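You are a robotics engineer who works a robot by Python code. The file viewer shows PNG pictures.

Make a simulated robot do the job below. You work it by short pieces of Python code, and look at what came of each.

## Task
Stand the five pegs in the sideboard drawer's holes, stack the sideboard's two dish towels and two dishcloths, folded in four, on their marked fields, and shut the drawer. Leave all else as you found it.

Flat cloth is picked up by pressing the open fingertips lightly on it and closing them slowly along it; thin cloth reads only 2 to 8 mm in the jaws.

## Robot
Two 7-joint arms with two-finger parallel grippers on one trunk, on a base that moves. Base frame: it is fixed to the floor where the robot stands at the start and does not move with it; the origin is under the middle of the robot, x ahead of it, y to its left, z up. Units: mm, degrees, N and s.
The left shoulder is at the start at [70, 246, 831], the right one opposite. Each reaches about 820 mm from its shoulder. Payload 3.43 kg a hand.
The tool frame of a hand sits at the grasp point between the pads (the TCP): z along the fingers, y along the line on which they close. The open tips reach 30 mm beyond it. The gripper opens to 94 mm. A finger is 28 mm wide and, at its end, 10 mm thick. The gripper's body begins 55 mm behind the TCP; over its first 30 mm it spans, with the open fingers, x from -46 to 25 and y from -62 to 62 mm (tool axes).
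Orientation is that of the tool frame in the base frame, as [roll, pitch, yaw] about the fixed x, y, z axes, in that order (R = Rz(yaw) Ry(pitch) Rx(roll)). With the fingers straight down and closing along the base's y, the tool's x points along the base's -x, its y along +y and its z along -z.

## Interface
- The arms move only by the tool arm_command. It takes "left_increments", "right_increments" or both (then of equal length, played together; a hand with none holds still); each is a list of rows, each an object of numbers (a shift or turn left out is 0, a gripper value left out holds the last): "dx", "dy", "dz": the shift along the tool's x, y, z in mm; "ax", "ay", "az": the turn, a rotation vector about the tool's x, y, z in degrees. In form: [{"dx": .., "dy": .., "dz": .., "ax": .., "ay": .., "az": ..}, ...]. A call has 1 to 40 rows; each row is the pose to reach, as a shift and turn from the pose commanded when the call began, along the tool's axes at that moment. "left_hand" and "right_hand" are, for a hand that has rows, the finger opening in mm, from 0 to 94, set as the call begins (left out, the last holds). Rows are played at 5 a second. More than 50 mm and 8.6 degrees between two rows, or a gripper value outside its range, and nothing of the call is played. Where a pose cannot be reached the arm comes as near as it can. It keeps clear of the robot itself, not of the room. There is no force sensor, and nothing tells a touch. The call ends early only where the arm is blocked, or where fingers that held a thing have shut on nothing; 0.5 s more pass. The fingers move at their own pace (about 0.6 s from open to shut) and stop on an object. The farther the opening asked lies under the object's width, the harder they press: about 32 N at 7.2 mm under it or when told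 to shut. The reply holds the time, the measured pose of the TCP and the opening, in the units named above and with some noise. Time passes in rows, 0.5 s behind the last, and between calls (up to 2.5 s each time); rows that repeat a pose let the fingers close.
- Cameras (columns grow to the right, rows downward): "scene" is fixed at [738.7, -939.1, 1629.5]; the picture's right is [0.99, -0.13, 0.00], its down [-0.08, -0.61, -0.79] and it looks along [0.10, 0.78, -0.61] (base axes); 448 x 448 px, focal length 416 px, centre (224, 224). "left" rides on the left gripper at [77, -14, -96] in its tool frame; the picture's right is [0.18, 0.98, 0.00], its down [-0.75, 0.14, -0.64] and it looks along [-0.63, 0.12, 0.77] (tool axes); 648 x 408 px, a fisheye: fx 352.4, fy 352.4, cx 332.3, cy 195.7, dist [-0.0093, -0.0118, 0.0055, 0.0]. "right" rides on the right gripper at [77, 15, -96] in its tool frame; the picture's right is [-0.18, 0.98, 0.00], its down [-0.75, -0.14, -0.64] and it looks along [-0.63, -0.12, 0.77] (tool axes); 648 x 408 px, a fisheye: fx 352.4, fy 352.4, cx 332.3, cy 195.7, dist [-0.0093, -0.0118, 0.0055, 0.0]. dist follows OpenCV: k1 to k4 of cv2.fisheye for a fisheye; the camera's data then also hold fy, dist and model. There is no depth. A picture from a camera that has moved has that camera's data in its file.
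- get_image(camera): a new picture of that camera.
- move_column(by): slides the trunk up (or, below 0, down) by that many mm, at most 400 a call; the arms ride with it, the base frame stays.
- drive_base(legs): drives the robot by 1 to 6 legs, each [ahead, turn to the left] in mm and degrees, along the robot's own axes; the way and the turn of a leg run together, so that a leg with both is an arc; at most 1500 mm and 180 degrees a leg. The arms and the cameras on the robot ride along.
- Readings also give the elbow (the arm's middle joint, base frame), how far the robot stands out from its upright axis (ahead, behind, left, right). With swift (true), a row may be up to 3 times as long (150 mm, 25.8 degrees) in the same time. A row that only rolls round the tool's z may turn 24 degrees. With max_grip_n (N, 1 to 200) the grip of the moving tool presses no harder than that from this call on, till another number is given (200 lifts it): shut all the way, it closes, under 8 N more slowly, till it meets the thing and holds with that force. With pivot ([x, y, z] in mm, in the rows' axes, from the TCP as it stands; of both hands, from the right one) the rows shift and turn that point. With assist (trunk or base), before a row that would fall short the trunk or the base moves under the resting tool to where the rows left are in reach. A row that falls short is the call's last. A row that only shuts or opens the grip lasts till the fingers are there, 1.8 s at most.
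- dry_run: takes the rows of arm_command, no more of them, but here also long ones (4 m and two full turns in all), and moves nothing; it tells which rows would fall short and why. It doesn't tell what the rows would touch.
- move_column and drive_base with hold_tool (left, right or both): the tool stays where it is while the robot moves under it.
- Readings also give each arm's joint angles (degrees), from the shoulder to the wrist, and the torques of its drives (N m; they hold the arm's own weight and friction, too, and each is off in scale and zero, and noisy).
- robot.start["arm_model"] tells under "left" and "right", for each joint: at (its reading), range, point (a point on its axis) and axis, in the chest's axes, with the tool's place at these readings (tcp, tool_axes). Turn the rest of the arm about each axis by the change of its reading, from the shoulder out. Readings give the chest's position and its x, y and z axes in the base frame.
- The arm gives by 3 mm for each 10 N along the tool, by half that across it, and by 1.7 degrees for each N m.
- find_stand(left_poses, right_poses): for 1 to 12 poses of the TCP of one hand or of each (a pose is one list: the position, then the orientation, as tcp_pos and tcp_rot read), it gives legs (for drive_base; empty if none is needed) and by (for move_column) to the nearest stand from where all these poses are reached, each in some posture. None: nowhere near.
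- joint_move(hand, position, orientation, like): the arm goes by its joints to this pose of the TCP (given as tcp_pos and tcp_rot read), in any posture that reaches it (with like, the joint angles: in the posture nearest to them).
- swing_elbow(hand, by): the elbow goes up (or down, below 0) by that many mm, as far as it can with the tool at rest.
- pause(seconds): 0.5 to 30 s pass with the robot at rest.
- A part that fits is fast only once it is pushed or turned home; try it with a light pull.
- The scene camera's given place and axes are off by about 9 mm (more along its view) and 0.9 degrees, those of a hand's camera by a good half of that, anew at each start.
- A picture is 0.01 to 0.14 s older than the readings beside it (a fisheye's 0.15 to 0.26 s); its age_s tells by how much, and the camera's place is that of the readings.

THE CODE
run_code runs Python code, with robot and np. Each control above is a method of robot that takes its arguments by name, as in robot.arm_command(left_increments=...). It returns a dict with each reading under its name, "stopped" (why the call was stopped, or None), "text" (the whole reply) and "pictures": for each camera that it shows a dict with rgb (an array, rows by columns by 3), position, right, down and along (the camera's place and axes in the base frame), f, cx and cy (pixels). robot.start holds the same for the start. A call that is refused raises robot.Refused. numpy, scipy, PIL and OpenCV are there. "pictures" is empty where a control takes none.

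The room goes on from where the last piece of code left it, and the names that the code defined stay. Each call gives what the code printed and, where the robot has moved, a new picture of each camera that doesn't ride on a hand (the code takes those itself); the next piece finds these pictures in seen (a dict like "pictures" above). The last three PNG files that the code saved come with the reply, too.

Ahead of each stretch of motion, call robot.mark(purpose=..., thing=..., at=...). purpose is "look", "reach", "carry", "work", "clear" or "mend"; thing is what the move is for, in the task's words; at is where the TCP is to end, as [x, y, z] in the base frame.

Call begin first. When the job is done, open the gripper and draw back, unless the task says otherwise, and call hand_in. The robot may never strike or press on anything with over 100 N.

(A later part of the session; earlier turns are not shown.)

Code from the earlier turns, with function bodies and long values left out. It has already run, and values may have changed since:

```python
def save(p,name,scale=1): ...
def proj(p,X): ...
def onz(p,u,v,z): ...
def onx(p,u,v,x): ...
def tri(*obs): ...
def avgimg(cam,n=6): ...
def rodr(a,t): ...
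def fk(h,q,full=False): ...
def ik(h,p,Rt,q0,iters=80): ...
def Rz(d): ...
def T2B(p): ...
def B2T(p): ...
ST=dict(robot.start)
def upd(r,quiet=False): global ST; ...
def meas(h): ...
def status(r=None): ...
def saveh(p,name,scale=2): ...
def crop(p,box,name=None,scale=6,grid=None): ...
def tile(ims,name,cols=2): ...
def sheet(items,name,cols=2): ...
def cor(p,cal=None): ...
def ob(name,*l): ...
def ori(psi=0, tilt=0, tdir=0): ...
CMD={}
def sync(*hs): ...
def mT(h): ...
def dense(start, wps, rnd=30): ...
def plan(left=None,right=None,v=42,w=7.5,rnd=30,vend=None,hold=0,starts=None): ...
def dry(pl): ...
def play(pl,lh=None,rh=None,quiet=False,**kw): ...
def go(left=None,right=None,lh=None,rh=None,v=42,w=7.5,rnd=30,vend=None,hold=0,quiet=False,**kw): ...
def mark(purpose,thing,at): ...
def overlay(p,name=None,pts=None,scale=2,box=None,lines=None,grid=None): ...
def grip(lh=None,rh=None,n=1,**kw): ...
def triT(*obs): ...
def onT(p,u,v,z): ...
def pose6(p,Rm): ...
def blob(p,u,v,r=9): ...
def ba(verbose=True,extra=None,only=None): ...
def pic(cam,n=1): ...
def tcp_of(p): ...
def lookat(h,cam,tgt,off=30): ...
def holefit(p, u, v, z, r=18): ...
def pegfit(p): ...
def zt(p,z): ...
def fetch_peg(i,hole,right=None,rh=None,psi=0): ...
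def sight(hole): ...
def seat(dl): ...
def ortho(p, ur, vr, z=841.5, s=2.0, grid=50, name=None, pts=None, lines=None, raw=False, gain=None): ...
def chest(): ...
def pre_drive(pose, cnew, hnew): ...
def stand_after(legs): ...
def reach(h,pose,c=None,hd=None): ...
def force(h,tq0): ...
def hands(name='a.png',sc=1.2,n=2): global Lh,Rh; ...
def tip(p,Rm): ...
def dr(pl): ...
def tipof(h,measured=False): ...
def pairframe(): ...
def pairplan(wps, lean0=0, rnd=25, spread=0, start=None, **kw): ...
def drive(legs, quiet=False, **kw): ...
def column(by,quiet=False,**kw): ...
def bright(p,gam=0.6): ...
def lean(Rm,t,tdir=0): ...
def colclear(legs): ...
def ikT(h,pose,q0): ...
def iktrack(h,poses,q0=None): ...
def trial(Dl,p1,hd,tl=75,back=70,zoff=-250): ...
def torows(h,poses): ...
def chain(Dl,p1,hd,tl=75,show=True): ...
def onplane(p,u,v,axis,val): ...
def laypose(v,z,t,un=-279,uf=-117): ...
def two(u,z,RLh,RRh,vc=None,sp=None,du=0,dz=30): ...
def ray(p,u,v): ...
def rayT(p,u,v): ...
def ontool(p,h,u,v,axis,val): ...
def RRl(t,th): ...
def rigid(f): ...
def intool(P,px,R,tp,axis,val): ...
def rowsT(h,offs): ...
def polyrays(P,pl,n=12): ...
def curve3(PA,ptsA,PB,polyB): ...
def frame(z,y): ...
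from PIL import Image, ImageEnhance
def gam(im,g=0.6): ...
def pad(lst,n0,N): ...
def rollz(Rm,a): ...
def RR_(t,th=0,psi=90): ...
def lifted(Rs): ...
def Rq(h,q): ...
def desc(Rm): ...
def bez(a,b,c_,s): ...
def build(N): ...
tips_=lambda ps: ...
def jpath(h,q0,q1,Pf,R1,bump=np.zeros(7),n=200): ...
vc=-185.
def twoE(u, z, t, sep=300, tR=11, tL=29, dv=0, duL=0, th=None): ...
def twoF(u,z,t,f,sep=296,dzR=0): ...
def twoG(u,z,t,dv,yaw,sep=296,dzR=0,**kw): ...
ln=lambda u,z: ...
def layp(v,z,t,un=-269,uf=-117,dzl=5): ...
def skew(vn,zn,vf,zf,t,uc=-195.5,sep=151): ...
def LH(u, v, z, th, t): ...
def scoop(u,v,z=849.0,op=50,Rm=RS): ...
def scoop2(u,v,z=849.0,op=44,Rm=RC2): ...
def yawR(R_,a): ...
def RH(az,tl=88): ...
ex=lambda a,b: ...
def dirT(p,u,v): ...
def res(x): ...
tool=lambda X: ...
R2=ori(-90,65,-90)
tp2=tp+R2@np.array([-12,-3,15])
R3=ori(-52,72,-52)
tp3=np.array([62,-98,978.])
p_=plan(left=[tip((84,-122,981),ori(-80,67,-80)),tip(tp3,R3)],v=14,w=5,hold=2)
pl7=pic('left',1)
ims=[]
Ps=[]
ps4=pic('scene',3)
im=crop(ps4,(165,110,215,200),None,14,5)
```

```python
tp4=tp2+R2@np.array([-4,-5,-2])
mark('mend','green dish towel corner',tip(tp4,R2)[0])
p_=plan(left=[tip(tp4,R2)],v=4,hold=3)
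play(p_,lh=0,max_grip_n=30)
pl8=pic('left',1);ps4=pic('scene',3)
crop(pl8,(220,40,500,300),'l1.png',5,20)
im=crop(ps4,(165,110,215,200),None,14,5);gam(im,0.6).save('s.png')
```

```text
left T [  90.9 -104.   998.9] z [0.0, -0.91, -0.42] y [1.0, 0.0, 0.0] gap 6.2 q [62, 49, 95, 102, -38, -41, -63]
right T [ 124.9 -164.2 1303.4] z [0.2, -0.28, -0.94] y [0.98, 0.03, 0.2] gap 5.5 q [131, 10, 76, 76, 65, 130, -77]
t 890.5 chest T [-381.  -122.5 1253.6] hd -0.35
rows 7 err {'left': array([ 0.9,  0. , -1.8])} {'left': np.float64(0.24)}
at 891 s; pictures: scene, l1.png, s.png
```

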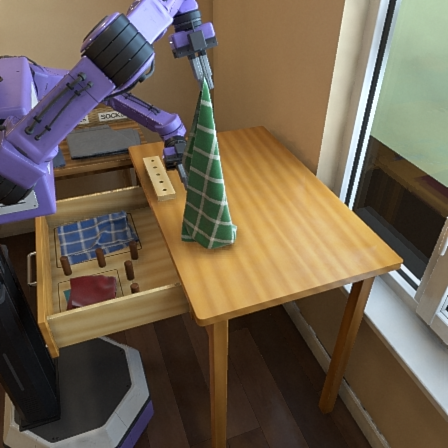

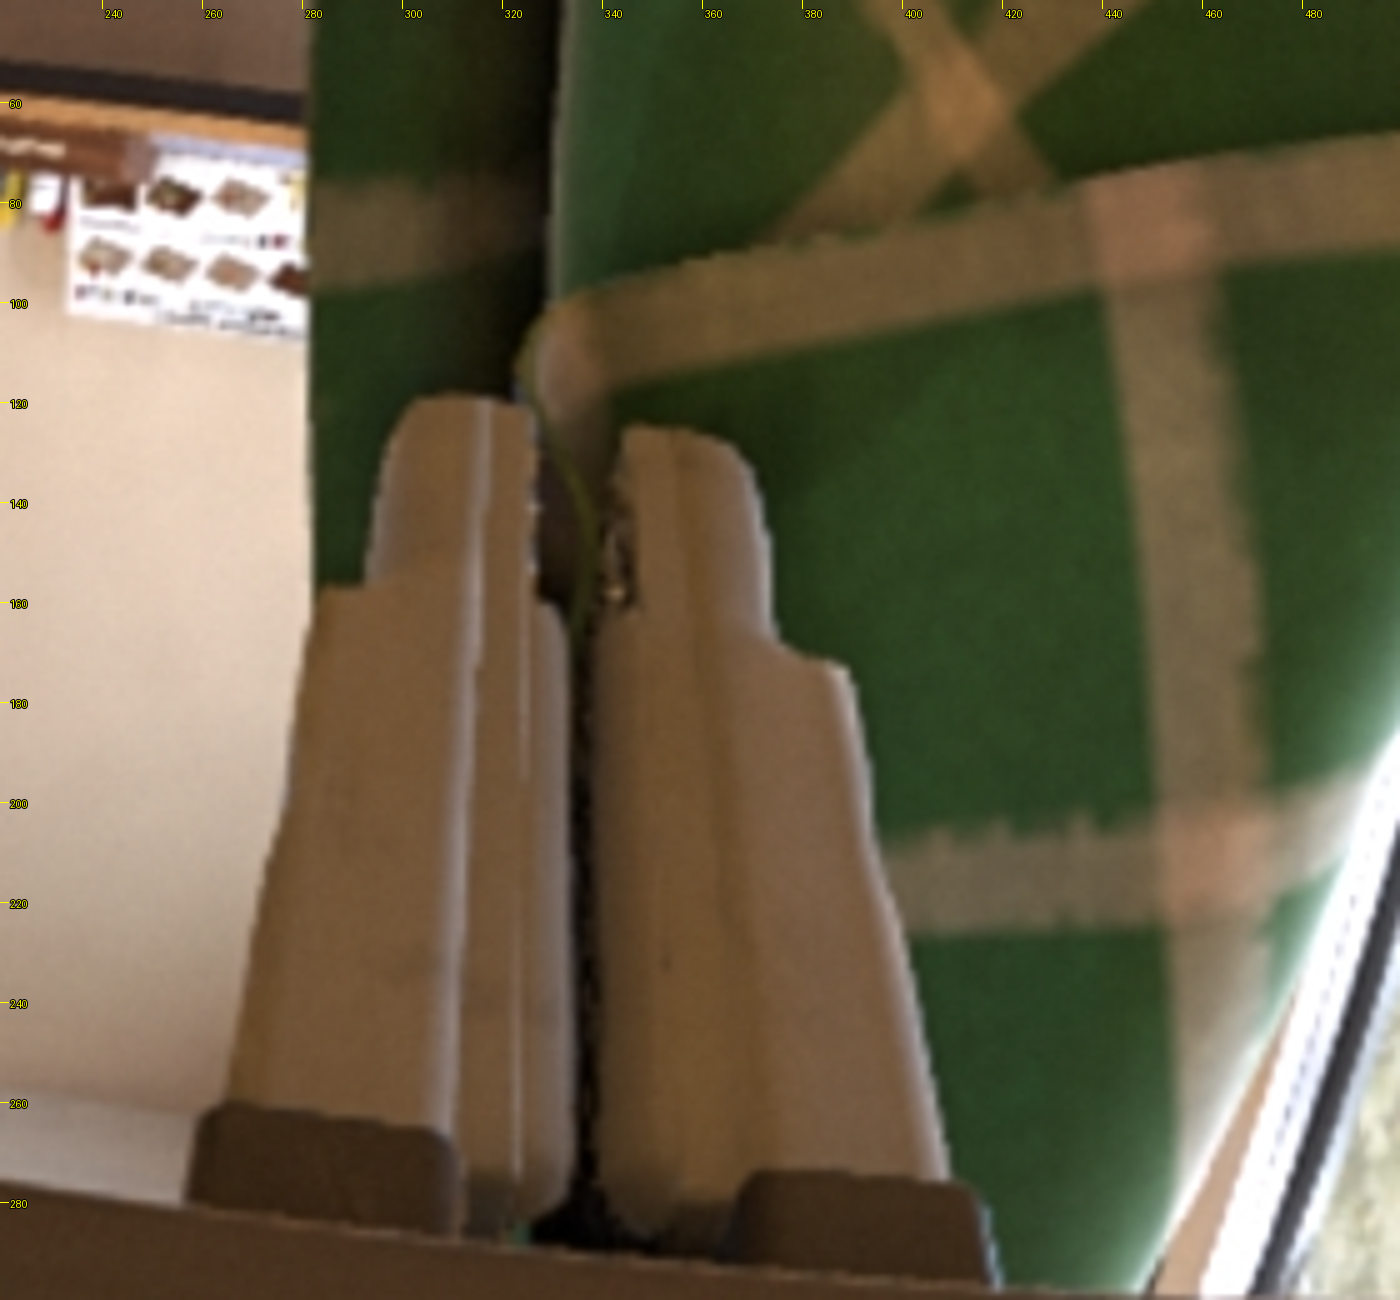

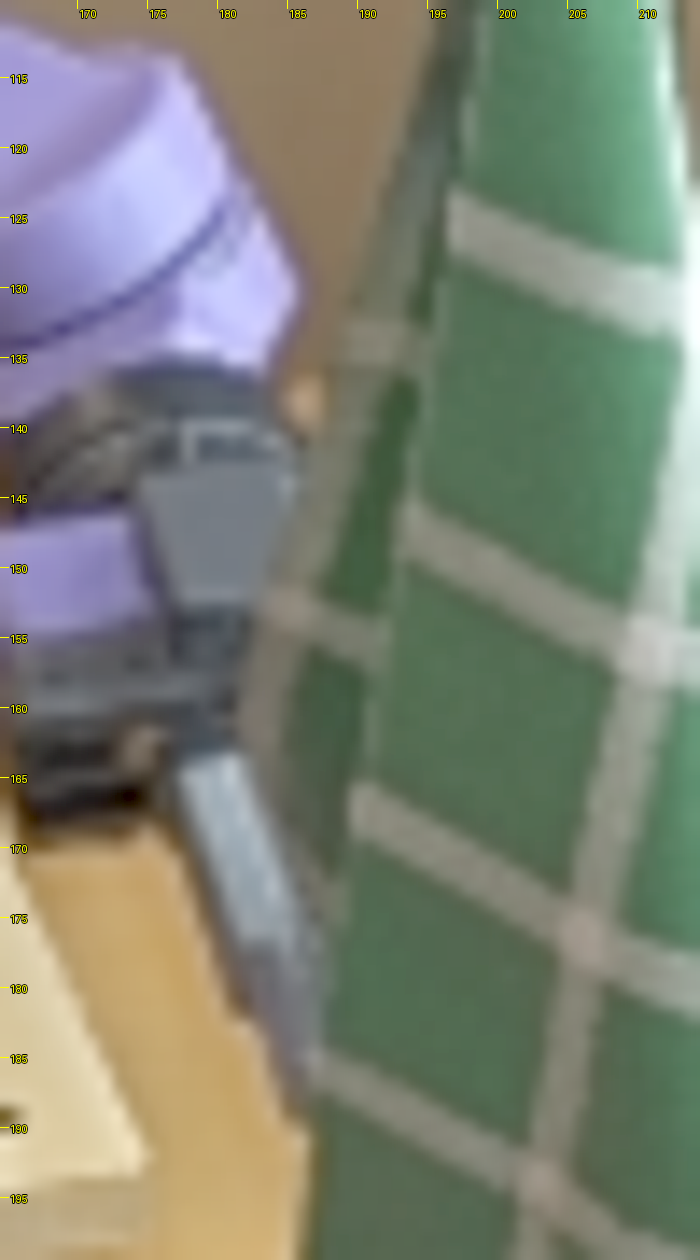

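```python
TLg,TRg=40,22
def twoH(u,z,t,sep=305,dv=0,yaw=0,dzR=0,tL=None,tR=None):
    tL=TLg if tL is None else tL;tR=TRg if tR is None else tR
    d=np.array([np.sin(np.radians(t)),0,-np.cos(np.radians(t))]);E=np.array([u,vc+dv,z]);Rr=Rz(yaw)
    a=tip(E+Rr@(tL*d+[0,sep/2,0]),Rr@ori(-90,t,0));b=tip(E+Rr@(tR*d-[0,sep/2,0])+[0,0,dzR],Rr@ori(-90,t,0))
    return a,b
def hemd(a,b): return np.linalg.norm((tips_(a)-TLg*a[1][:,2])-(tips_(b)-TRg*b[1][:,2]))
print('vc',vc,hemd(CMD['left'],CMD['right']))
L1=tip((100,-95,1060),ori(-90,58,-86));R1=tip((128,-215,1290),ori(-90,19,-45))
L2=tip((110,-58,1175),ori(-90,38,-72));R2_=tip((120,-275,1305),ori(-90,17,-25))
L3,R3_=twoH(70,1345,16,sep=300,dv=10)
p_=plan(left=[L1,L2,L3],right=[R1,R2_,R3_],v=30,w=6)
print([round(hemd(a,b)) for a,b in zip(p_['left'],p_['right'])])
print(dr(p_))
```

```text
vc -185.0 301.32880581855323
[295, 285, 277, 270, 263, 261, 262, 265, 268, 272, 277, 284, 291, 297, 300]
15 rows: every row is in reach
True
at 893 s; pictures: scene
```

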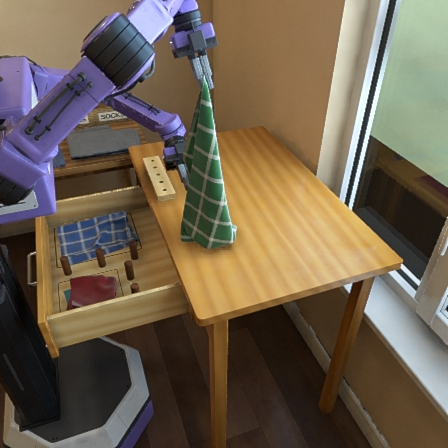

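```python
mark('work','green dish towel',L3[0])
play(p_,lh=0,max_grip_n=200)
robot.pause(seconds=1.0)
ps4=pic('scene',2);pl9=pic('left');pr9=pic('right')
crop(ps4,(100,0,300,300),'s.png',5,20)
tile([Image.fromarray(pl9['rgb']),Image.fromarray(pr9['rgb'])],'l1.png',2)
```

```text
left T [  73.2  -25.8 1334.5] z [0.28, 0.0, -0.96] y [0.96, -0.0, 0.28] gap 6.2 q [136, 35, 81, 100, -26, -116, 13]
right T [  67.7 -325.4 1353. ] z [0.28, -0.0, -0.96] y [0.96, -0.0, 0.28] gap 5.7 q [137, 50, 83, 104, 68, 127, -80]
t 897.0 chest T [-381.  -122.8 1253.3] hd -0.35
rows 15 err {'left': array([ 0.4, -0.8, -0.9]), 'right': array([-0.1, -0.4,  0.3])} {'left': np.float64(0.37), 'right': np.float64(0.37)}
at 898 s; pictures: scene, s.png, l1.png
```

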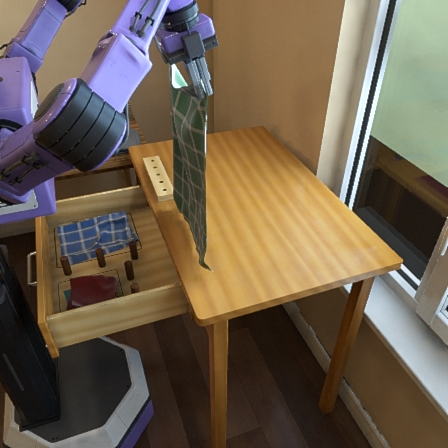

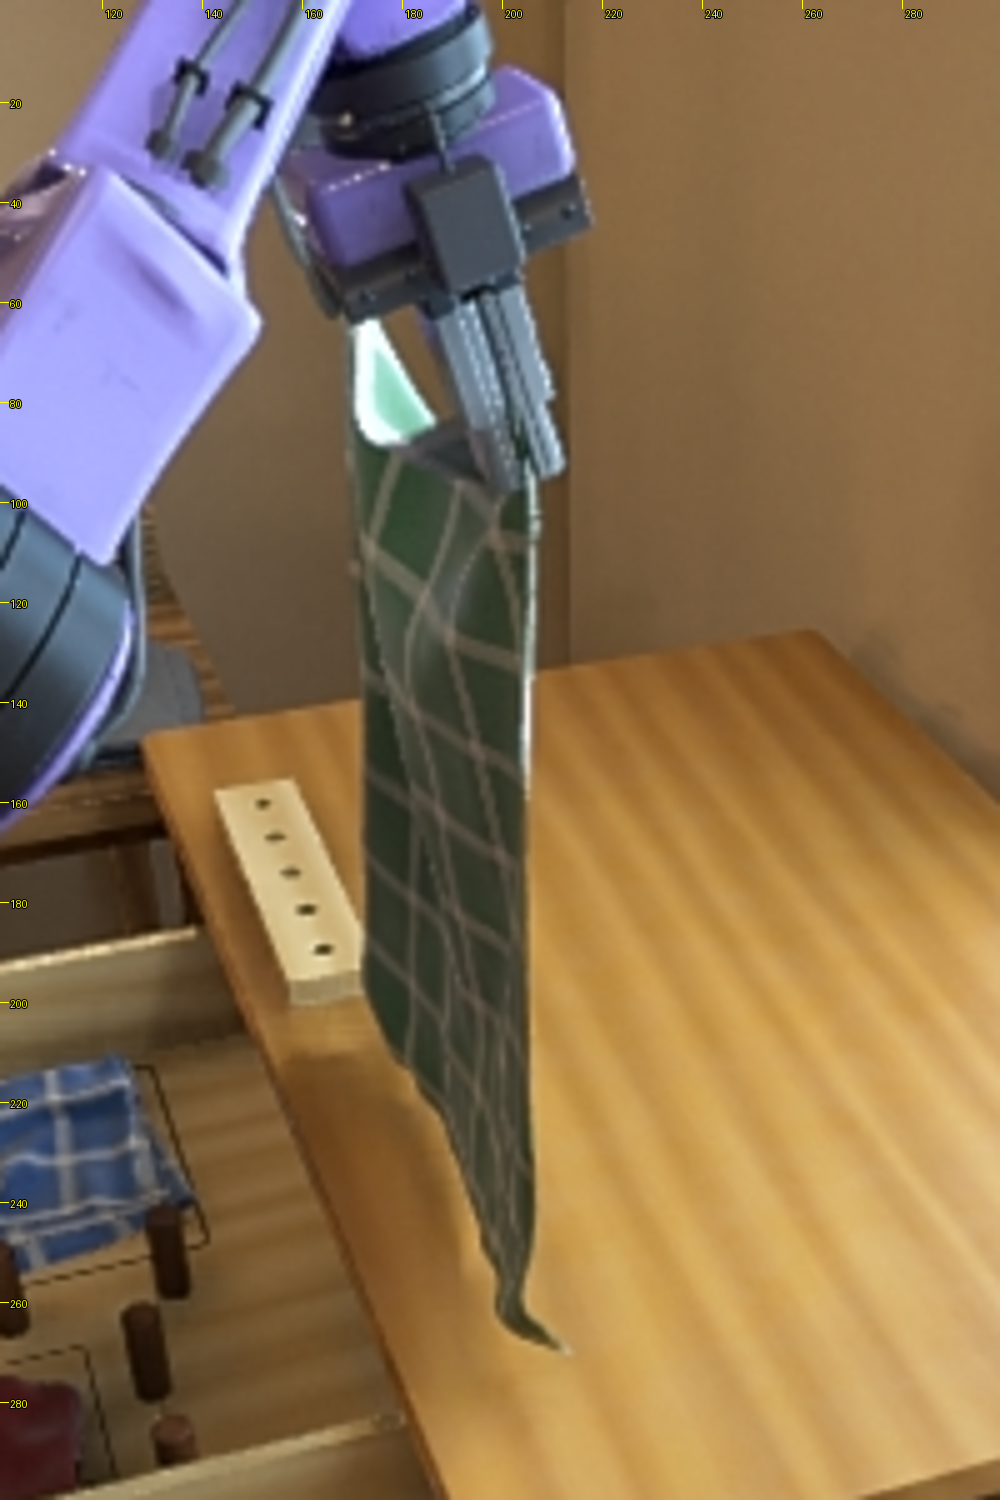

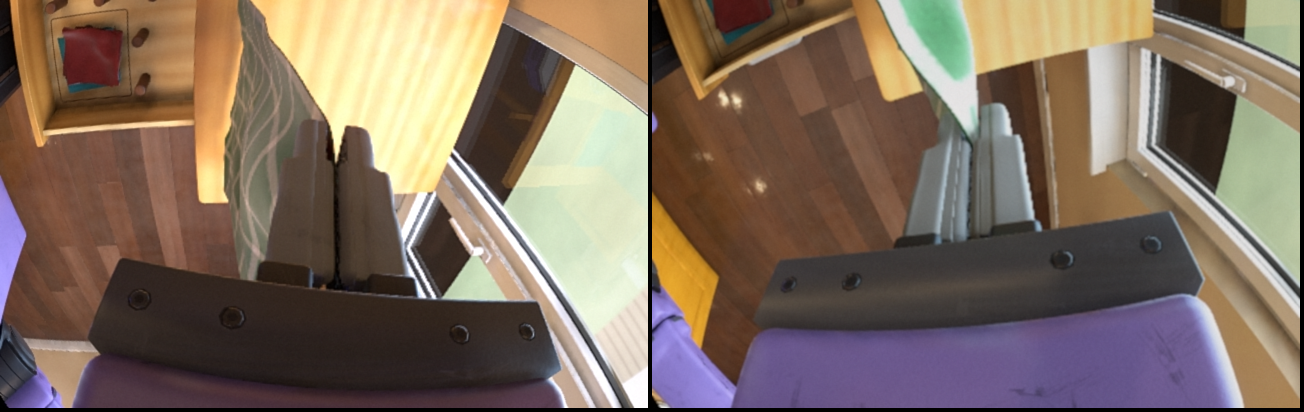

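```python
ps4=pic('scene',4)
a,b=CMD['left'],CMD['right']
hl=tipof('left',True)-TLg*a[1][:,2];hr=tipof('right',True)-TRg*b[1][:,2]
mid=(hl+hr)/2
overlay(ps4,'s.png',{'hl':hl,'hr':hr,'m':mid,'m-30':mid+[-30,0,0],'m-50':mid+[-50,0,-15],'tl':tipof('left',True),'tr':tipof('right',True),
   'bl':[70,-18,850],'br':[70,-347,850]},scale=6,box=(140,40,240,290),lines=[[hl,hr]],grid=10)
crop(pic('left',2),(180,0,420,310),'l1.png',5,20)
```

```text
at 901 s; pictures: s.png, l1.png
```

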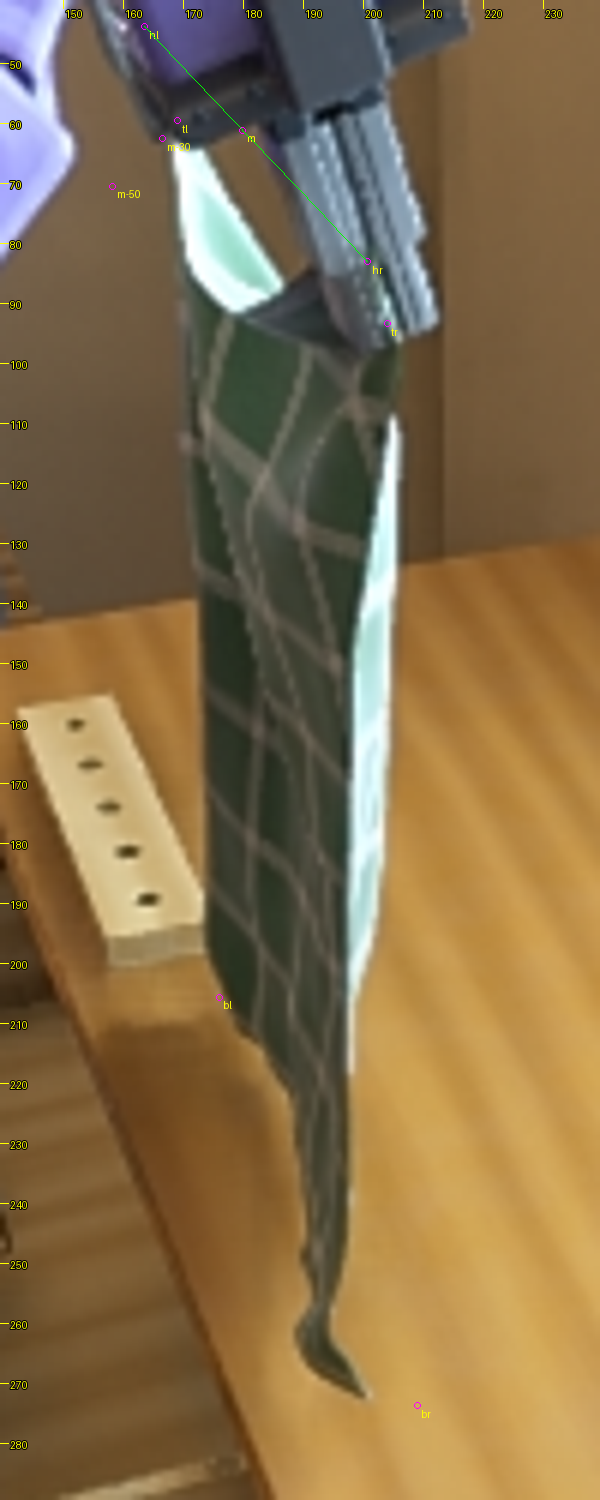

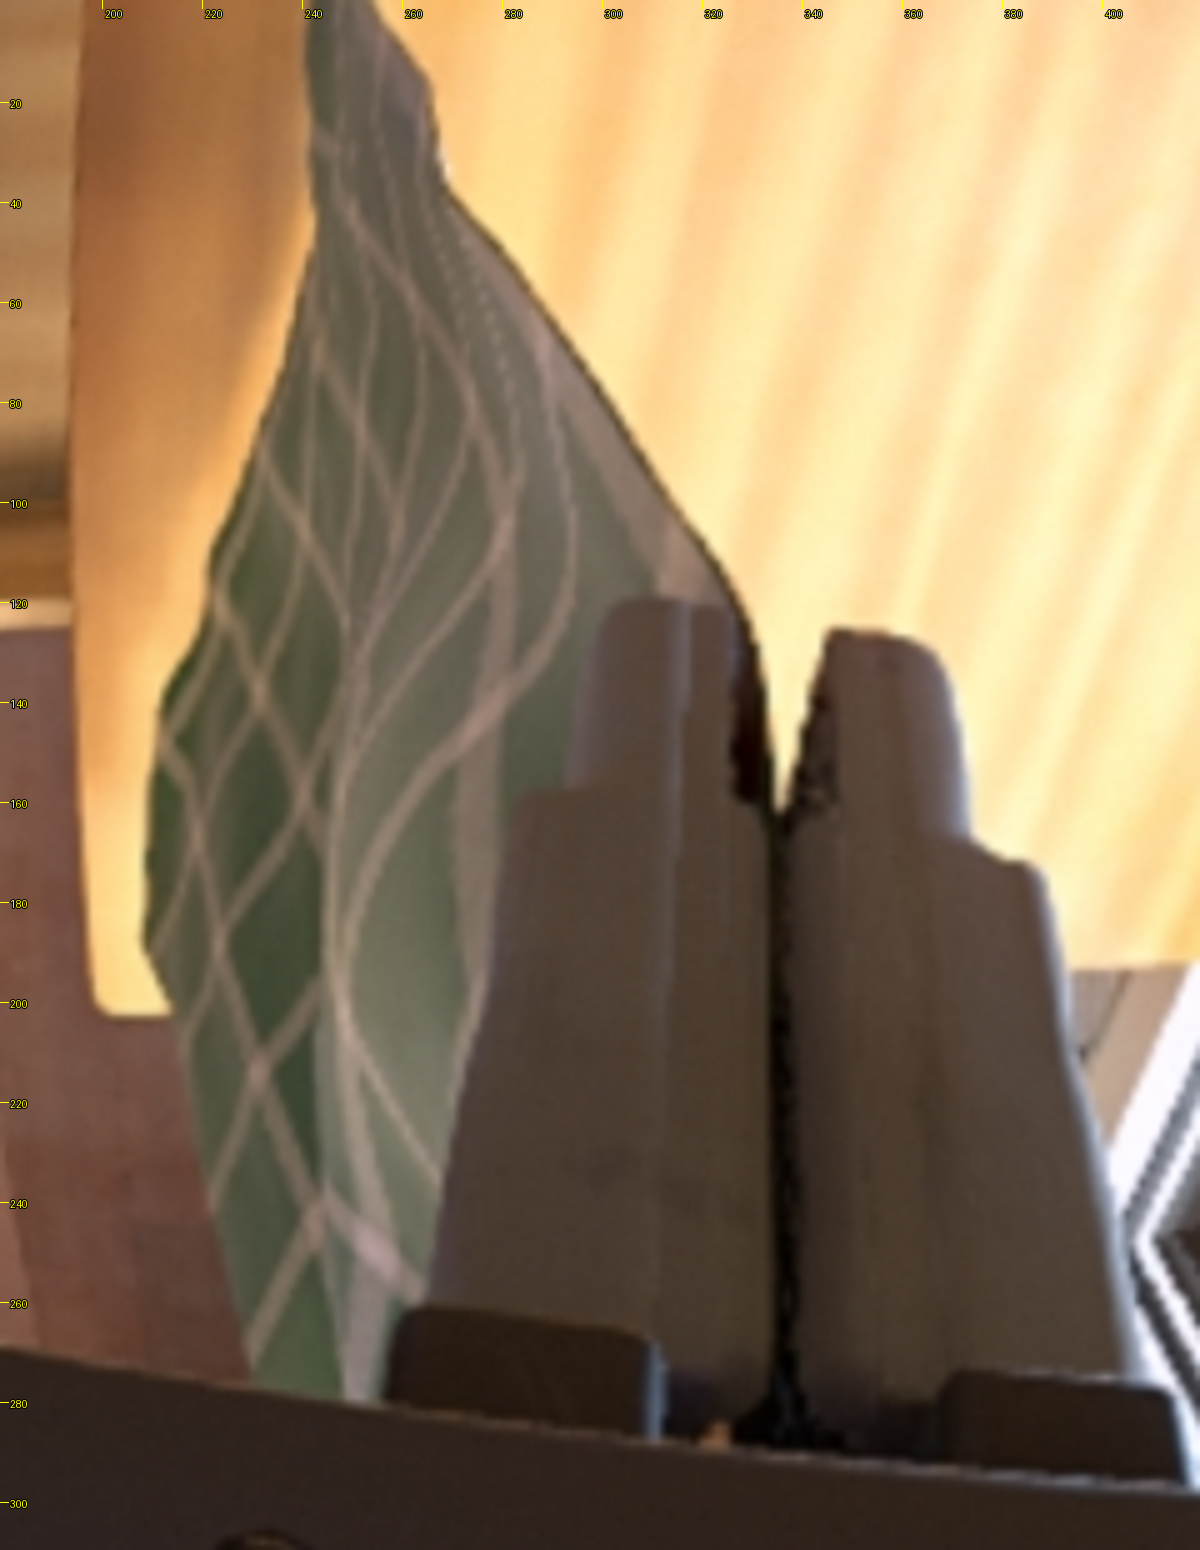

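```python
pl9=pic('left',2);pr9=pic('right',2)
gam(crop(pl9,(230,0,360,150),None,10,10),0.7).save('l1.png')
gam(crop(pr9,(220,0,380,170),None,8,10),1.2).save('r1.png')
print(tipof('left',True),tipof('right',True))
```

```text
[  81.5  -25.7 1305.7] [  76.2 -325.5 1324.2]
at 903 s; pictures: l1.png, r1.png
```

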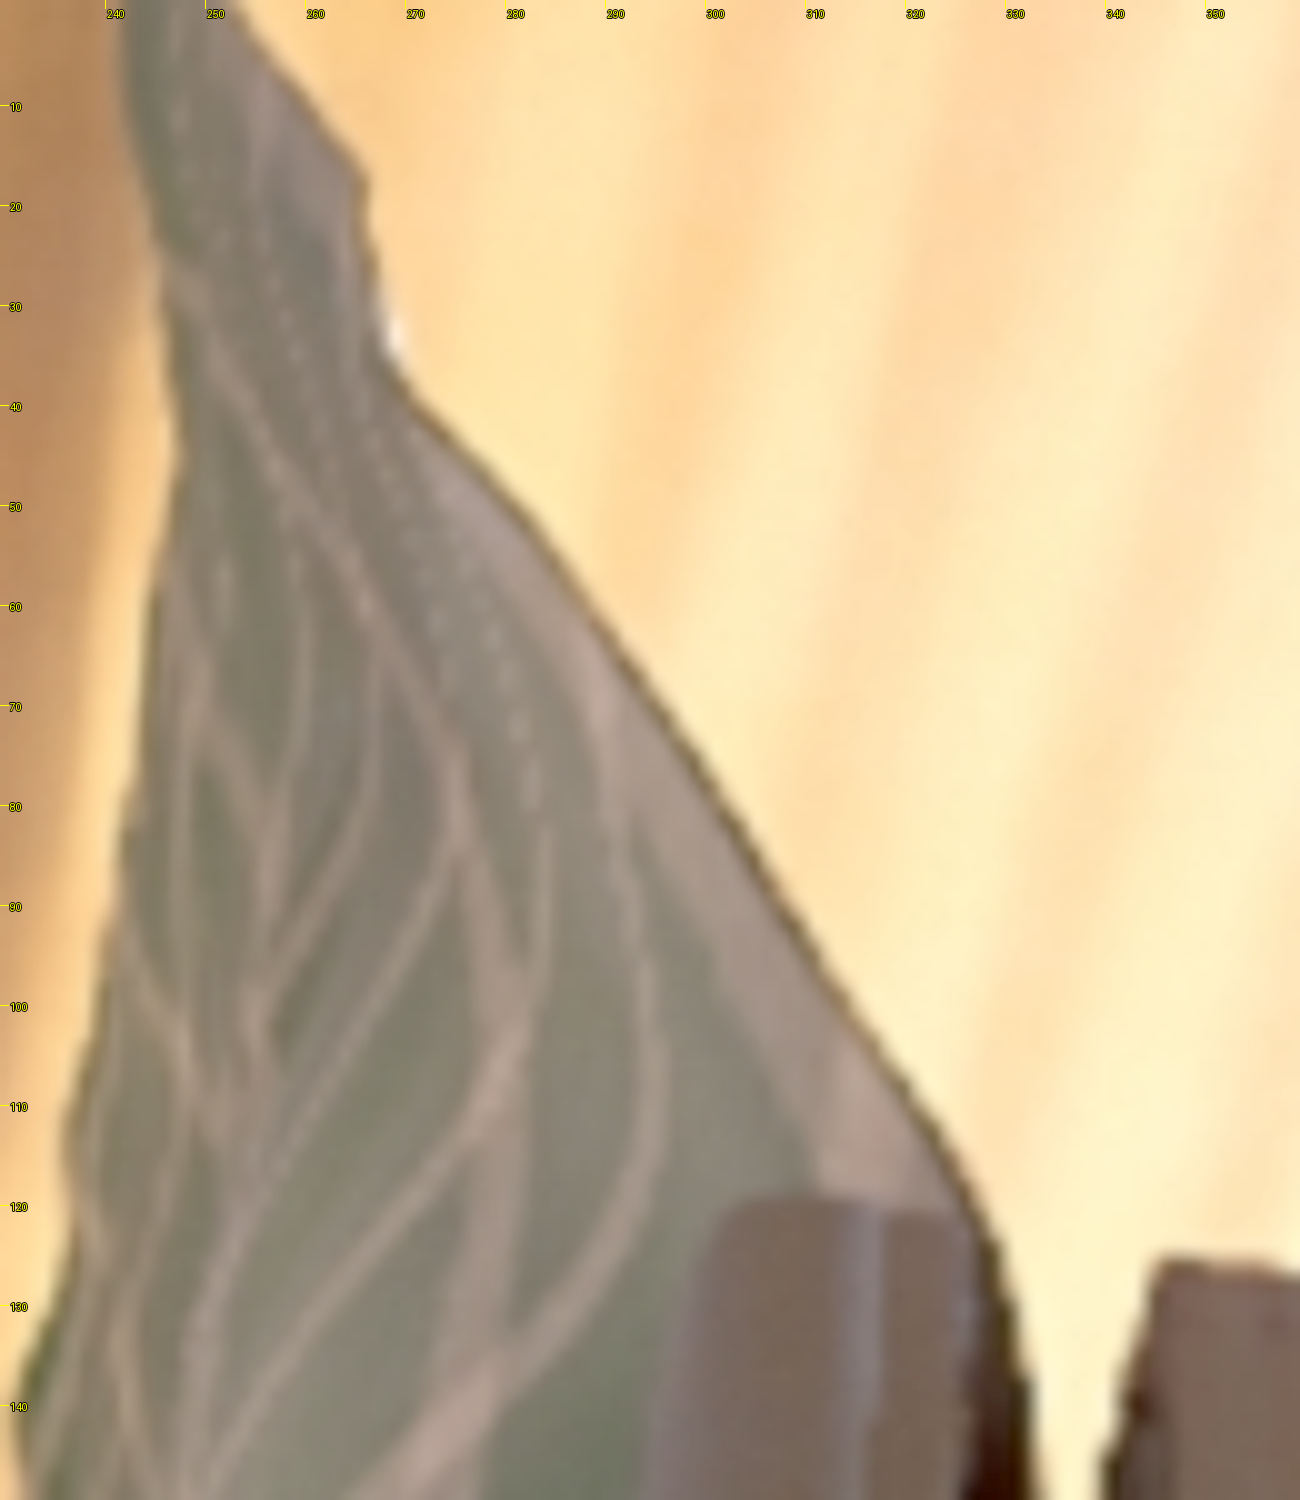

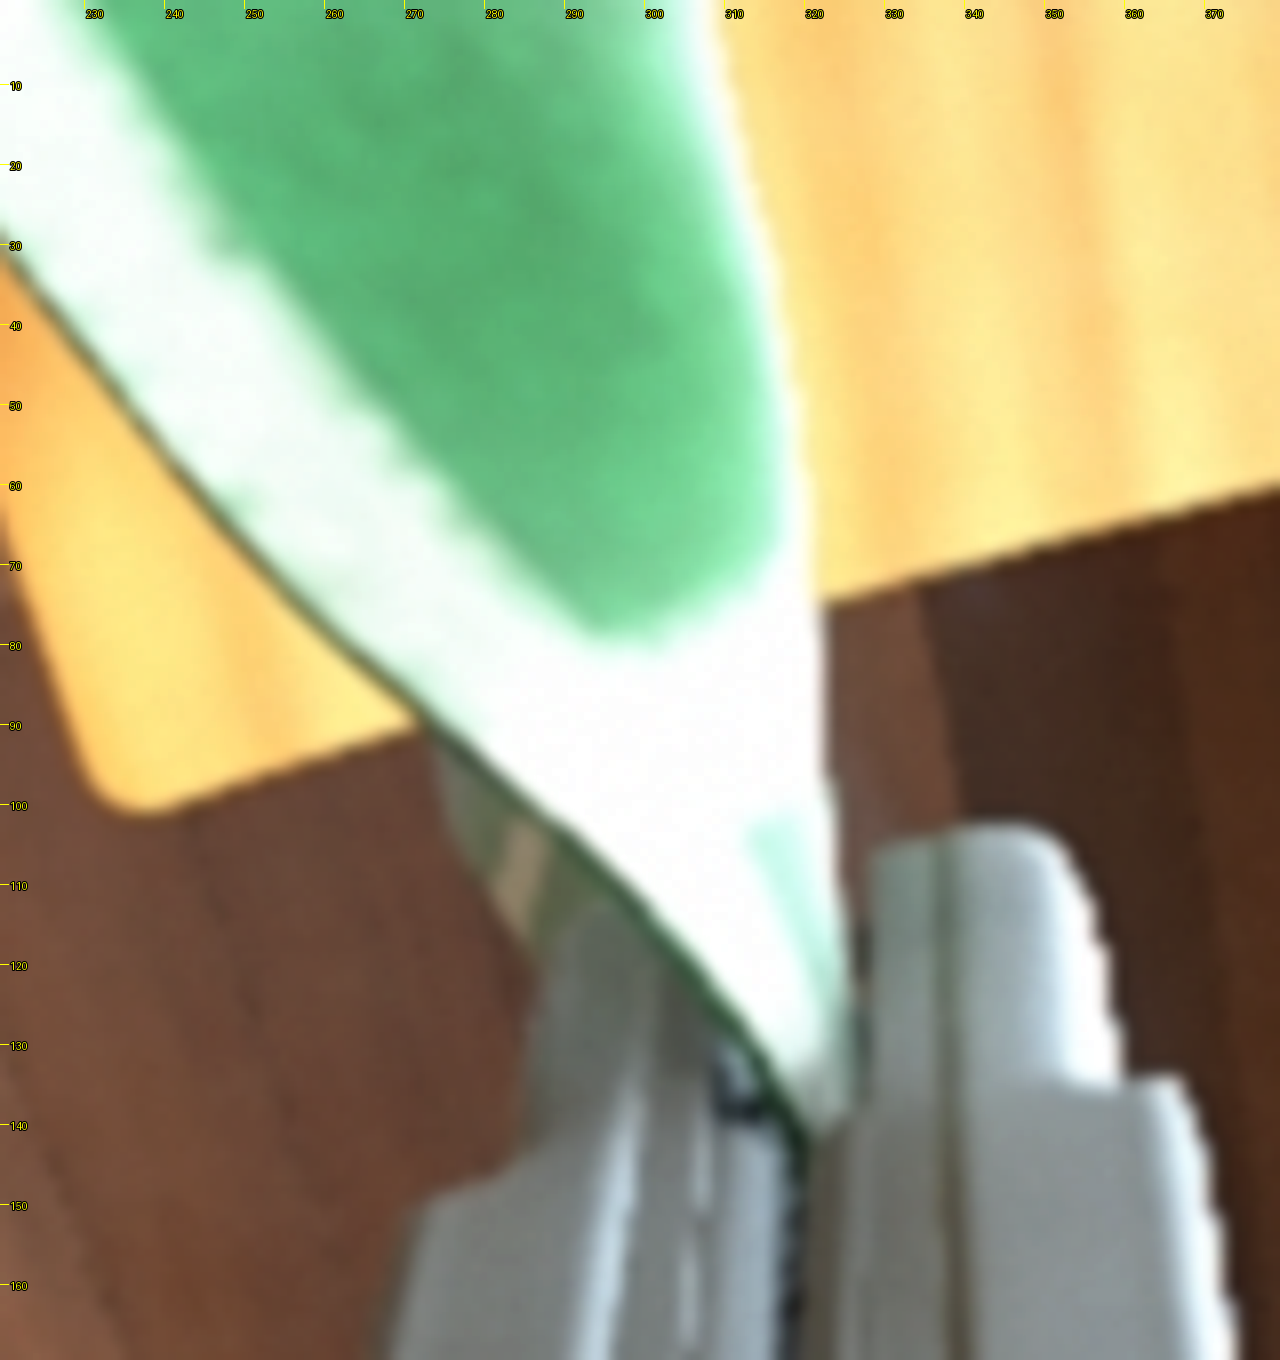

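```python
from scipy.optimize import least_squares
obs=[(316,114),(289.5,69),(273,47.5)]
rays=[rayT(pl9,*o) for o in obs]
def res(x):
    r=[]
    for k,(o,d) in enumerate(rays):
        X=np.array([x[0]+k*x[3],x[1]+k*x[4],x[2]-59*k]);r+=list(np.cross(X-o,d))
    return r+[0.3*x[3],0.3*x[4]]
s=least_squares(res,[80,-15,1290,0,0]);print(s.x,s.cost)
for (o,d),ob in zip(rays,obs): print(ob,[ (o+d*(u_-o[0])/d[0]).round(0) for u_ in (76,80,84)])
```

```text
[  75.9  -13.1 1297.2   -0.4   -4. ] 1.5499428857961455
(316, 114) [array([  76.,  -14., 1297.]), array([  80.,  -20., 1285.]), array([  84.,  -26., 1273.])]
(289.5, 69) [array([  76.,  -17., 1237.]), array([  80.,  -23., 1219.]), array([  84.,  -29., 1202.])]
(273, 47.5) [array([  76.,  -23., 1174.]), array([  80.,  -31., 1150.]), array([  84.,  -38., 1127.])]
at 903 s; pictures: none, as the robot has not moved
```

```python
TLg=52
W=[(-20,1345,15),(-68,1332,14),(-66,1280,14),(92,1265,22),(338,1068,29)]
ps=[twoH(u,z,t,sep=311,dv=10) for u,z,t in W]
p1=plan(left=[a for a,b in ps[:3]],right=[b for a,b in ps[:3]],v=22,w=5,hold=2)
print(dr(p1))
p2=plan(left=[a for a,b in ps[3:]],right=[b for a,b in ps[3:]],v=24,w=5,starts={'left':ps[2][0],'right':ps[2][1]})
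pall={h:p1[h]+p2[h] for h in p1}
print(len(pall['left']))
print(iktrack('left',[a for a,b in ps]));print(iktrack('right',[b for a,b in ps]))
print(dr(pall) if len(pall['left'])<=40 else dr({h:pall[h][::2]+[pall[h][-1]] for h in pall}))
```

```text
13 rows: every row is in reach
True
35
[([144, 42, 82, 116, -18, -115, 22], 0), ([147, 44, 83, 125, -14, -113, 26], 0), ([142, 46, 82, 132, -24, -106, 27], 0), ([127, 40, 79, 111, -48, -102, 12], 0), ([92, 14, 79, 53, -83, -71, -25], 0)]
[([142, 59, 87, 118, 72, 134, -77], 0), ([144, 63, 90, 126, 76, 136, -72], 0), ([138, 68, 90, 135, 76, 128, -66], 0), ([127, 57, 83, 115, 64, 111, -69], 0), ([95, 31, 79, 66, 59, 72, -70], 0)]
35 rows: every row is in reach
True
at 906 s; pictures: scene
```

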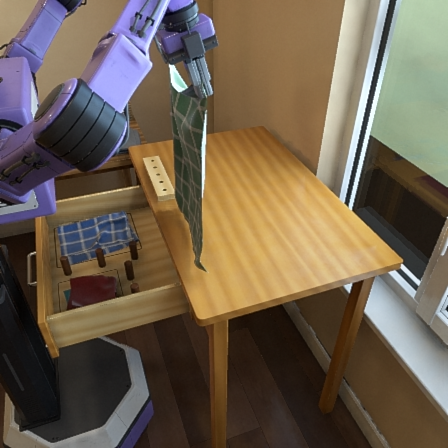

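```python
mark('work','green dish towel',ps[2][0][0])
play(p1)
ps4=pic('scene',2);pl9=pic('left');pr9=pic('right')
crop(ps4,(60,20,260,330),'s.png',5,20)
tile([Image.fromarray(pl9['rgb']),Image.fromarray(pr9['rgb'])],'l1.png',2)
```

```text
left T [ -60.5  -19.9 1256.7] z [0.25, 0.0, -0.97] y [0.97, -0.0, 0.25] gap 6.2 q [141, 46, 82, 132, -25, -106, 27]
right T [ -68.2 -330.5 1287.6] z [0.25, 0.0, -0.97] y [0.97, -0.0, 0.25] gap 5.5 q [139, 68, 89, 135, 76, 128, -65]
t 908.7 chest T [-381.1 -122.9 1253. ] hd -0.35
rows 13 err {'left': array([ 0.2, -0.4, -2. ]), 'right': array([-0.3, -0. , -0.2])} {'left': np.float64(0.3), 'right': np.float64(0.35)}
at 909 s; pictures: scene, s.png, l1.png
```

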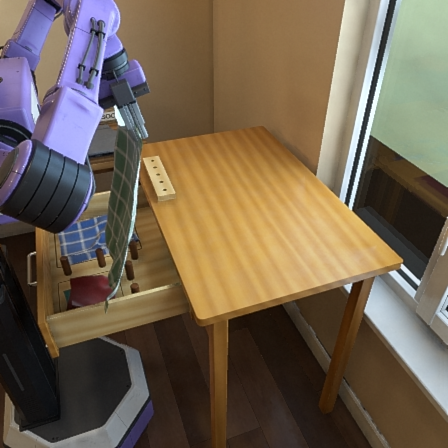

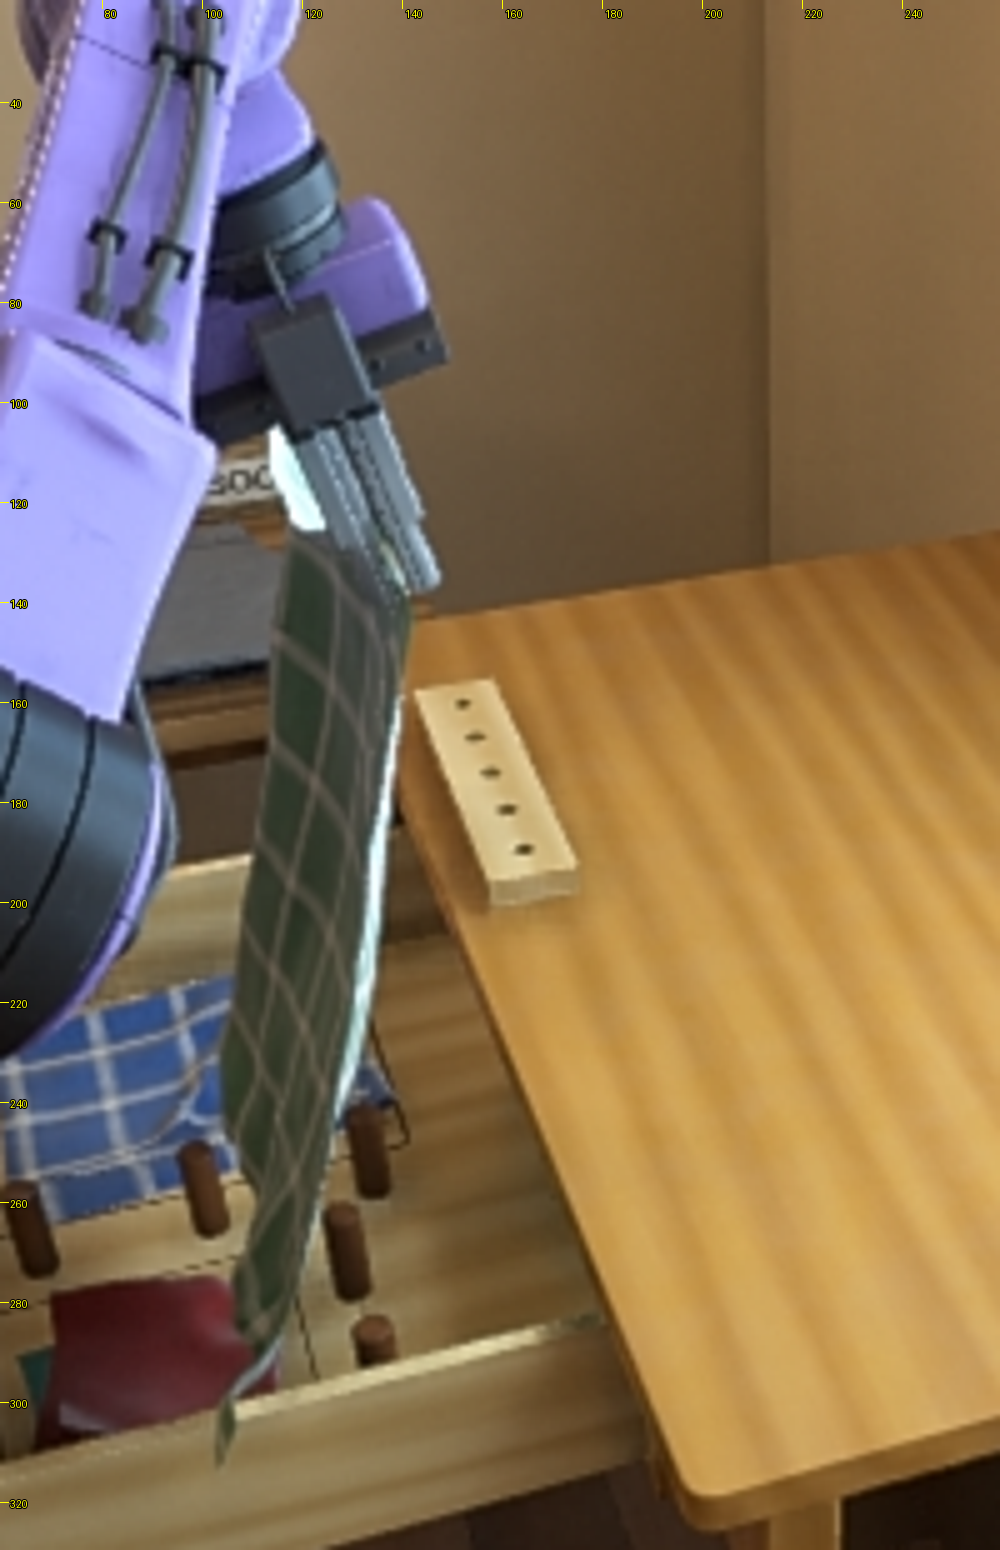

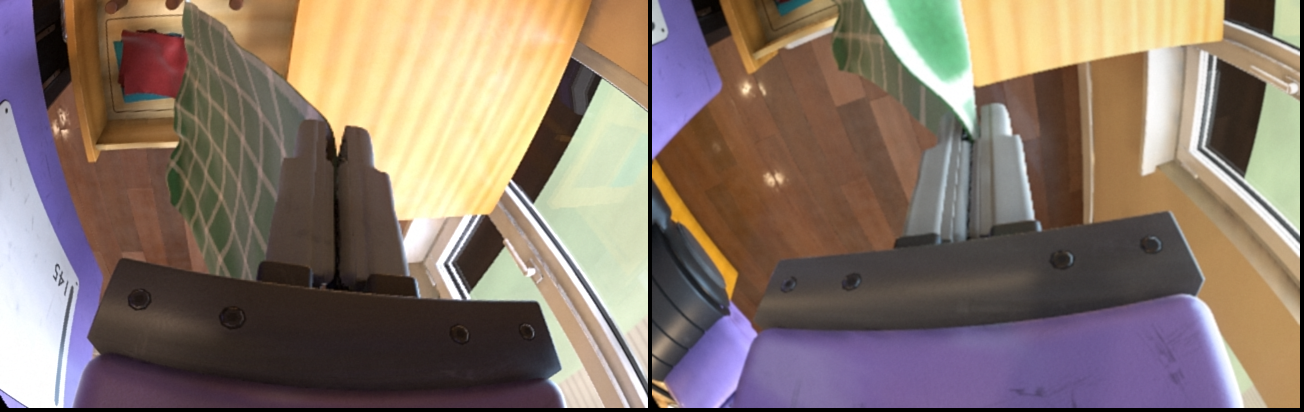

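```python
ims=[]
for i in range(3):
    ps4=pic('scene',1);ims.append(crop(ps4,(80,100,220,330),None,4,20))
    if i<2: robot.pause(seconds=0.5)
tile(ims,'s.png',3)
```

```text
at 912 s; pictures: scene, s.png
```

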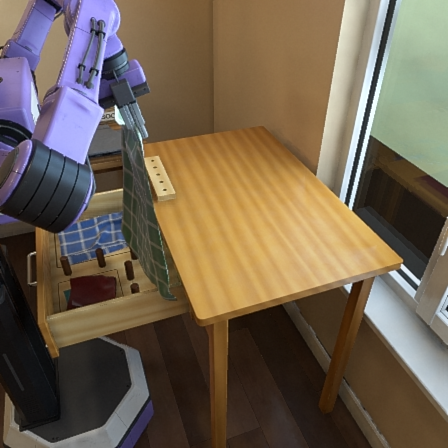

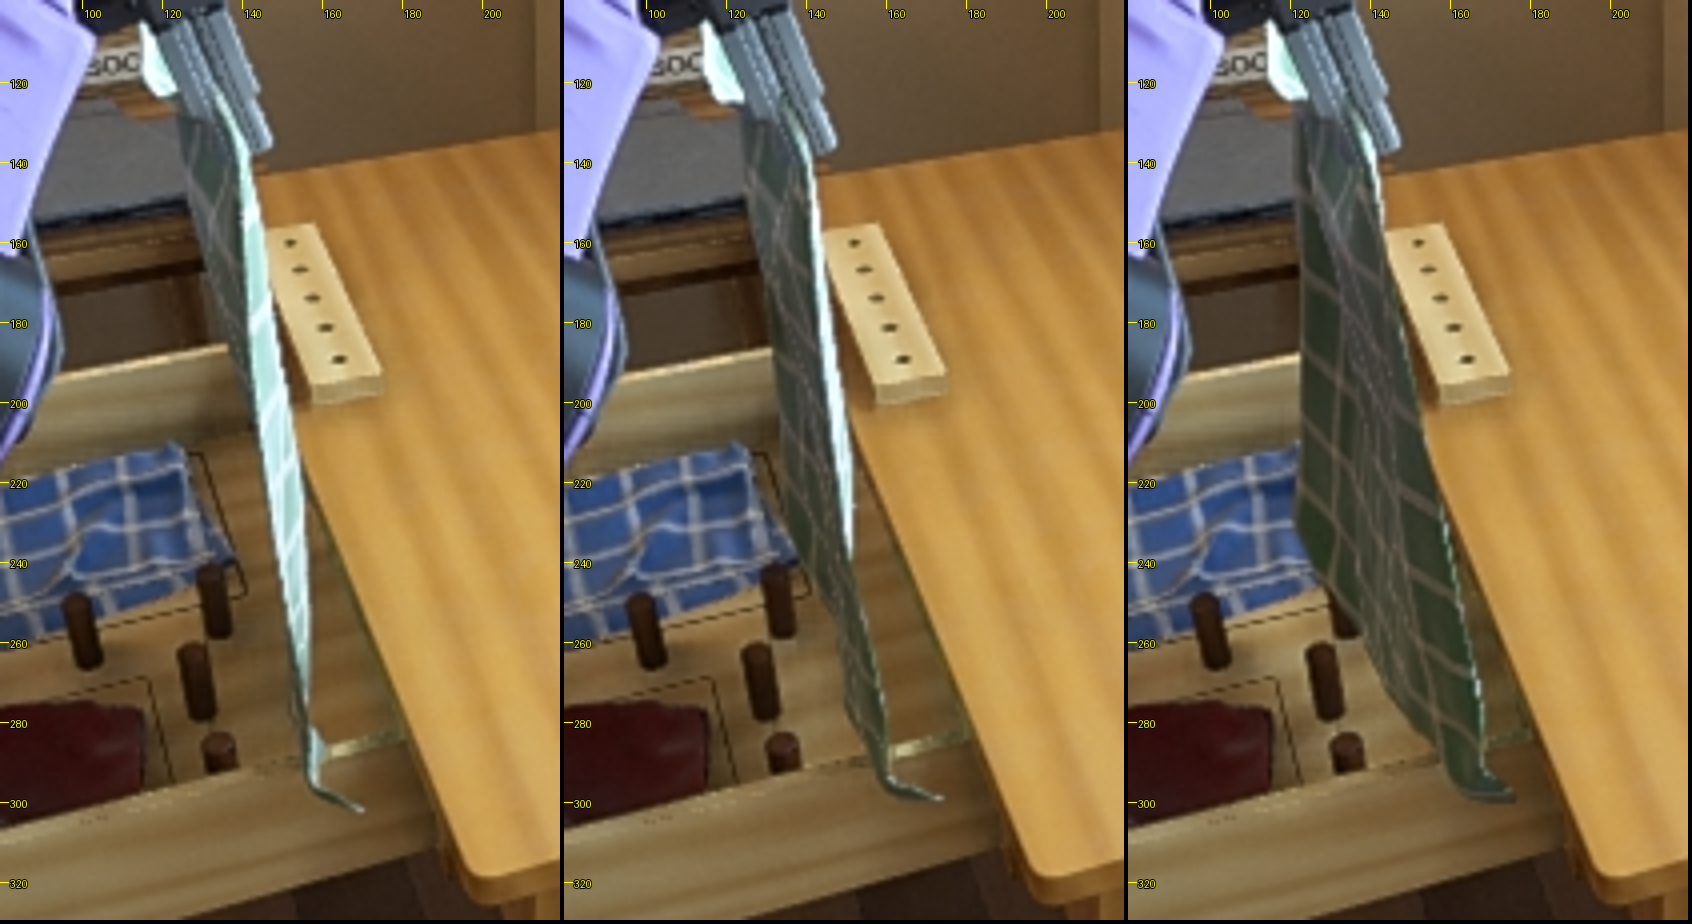

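```python
mark('work','green dish towel',ps[-1][0][0])
play(p2)
ps4=pic('scene',3);pl9=pic('left');pr9=pic('right')
crop(ps4,(140,80,340,310),'s.png',6,20)
tile([Image.fromarray(pl9['rgb']),Image.fromarray(pr9['rgb'])],'l1.png',2)
ortho(ps4,(-40,400),(-420,60),843,2.5,20,'o.png')
```

```text
left T [ 349.9  -19.9 1047.5] z [0.49, 0.01, -0.87] y [0.87, -0.0, 0.49] gap 6.2 q [92, 14, 77, 52, -82, -70, -25]
right T [ 334.3 -332.4 1075.9] z [0.49, 0.0, -0.87] y [0.87, -0.0, 0.49] gap 5.5 q [95, 31, 79, 66, 59, 72, -70]
t 917.1 chest T [-380.7 -122.8 1253.5] hd -0.35
rows 22 err {'left': array([ 1.2, -0.4, -1.3]), 'right': array([ 0.2, -1.9,  0.9])} {'left': np.float64(0.42), 'right': np.float64(0.3)}
at 917 s; pictures: scene, s.png, l1.png, o.png
```

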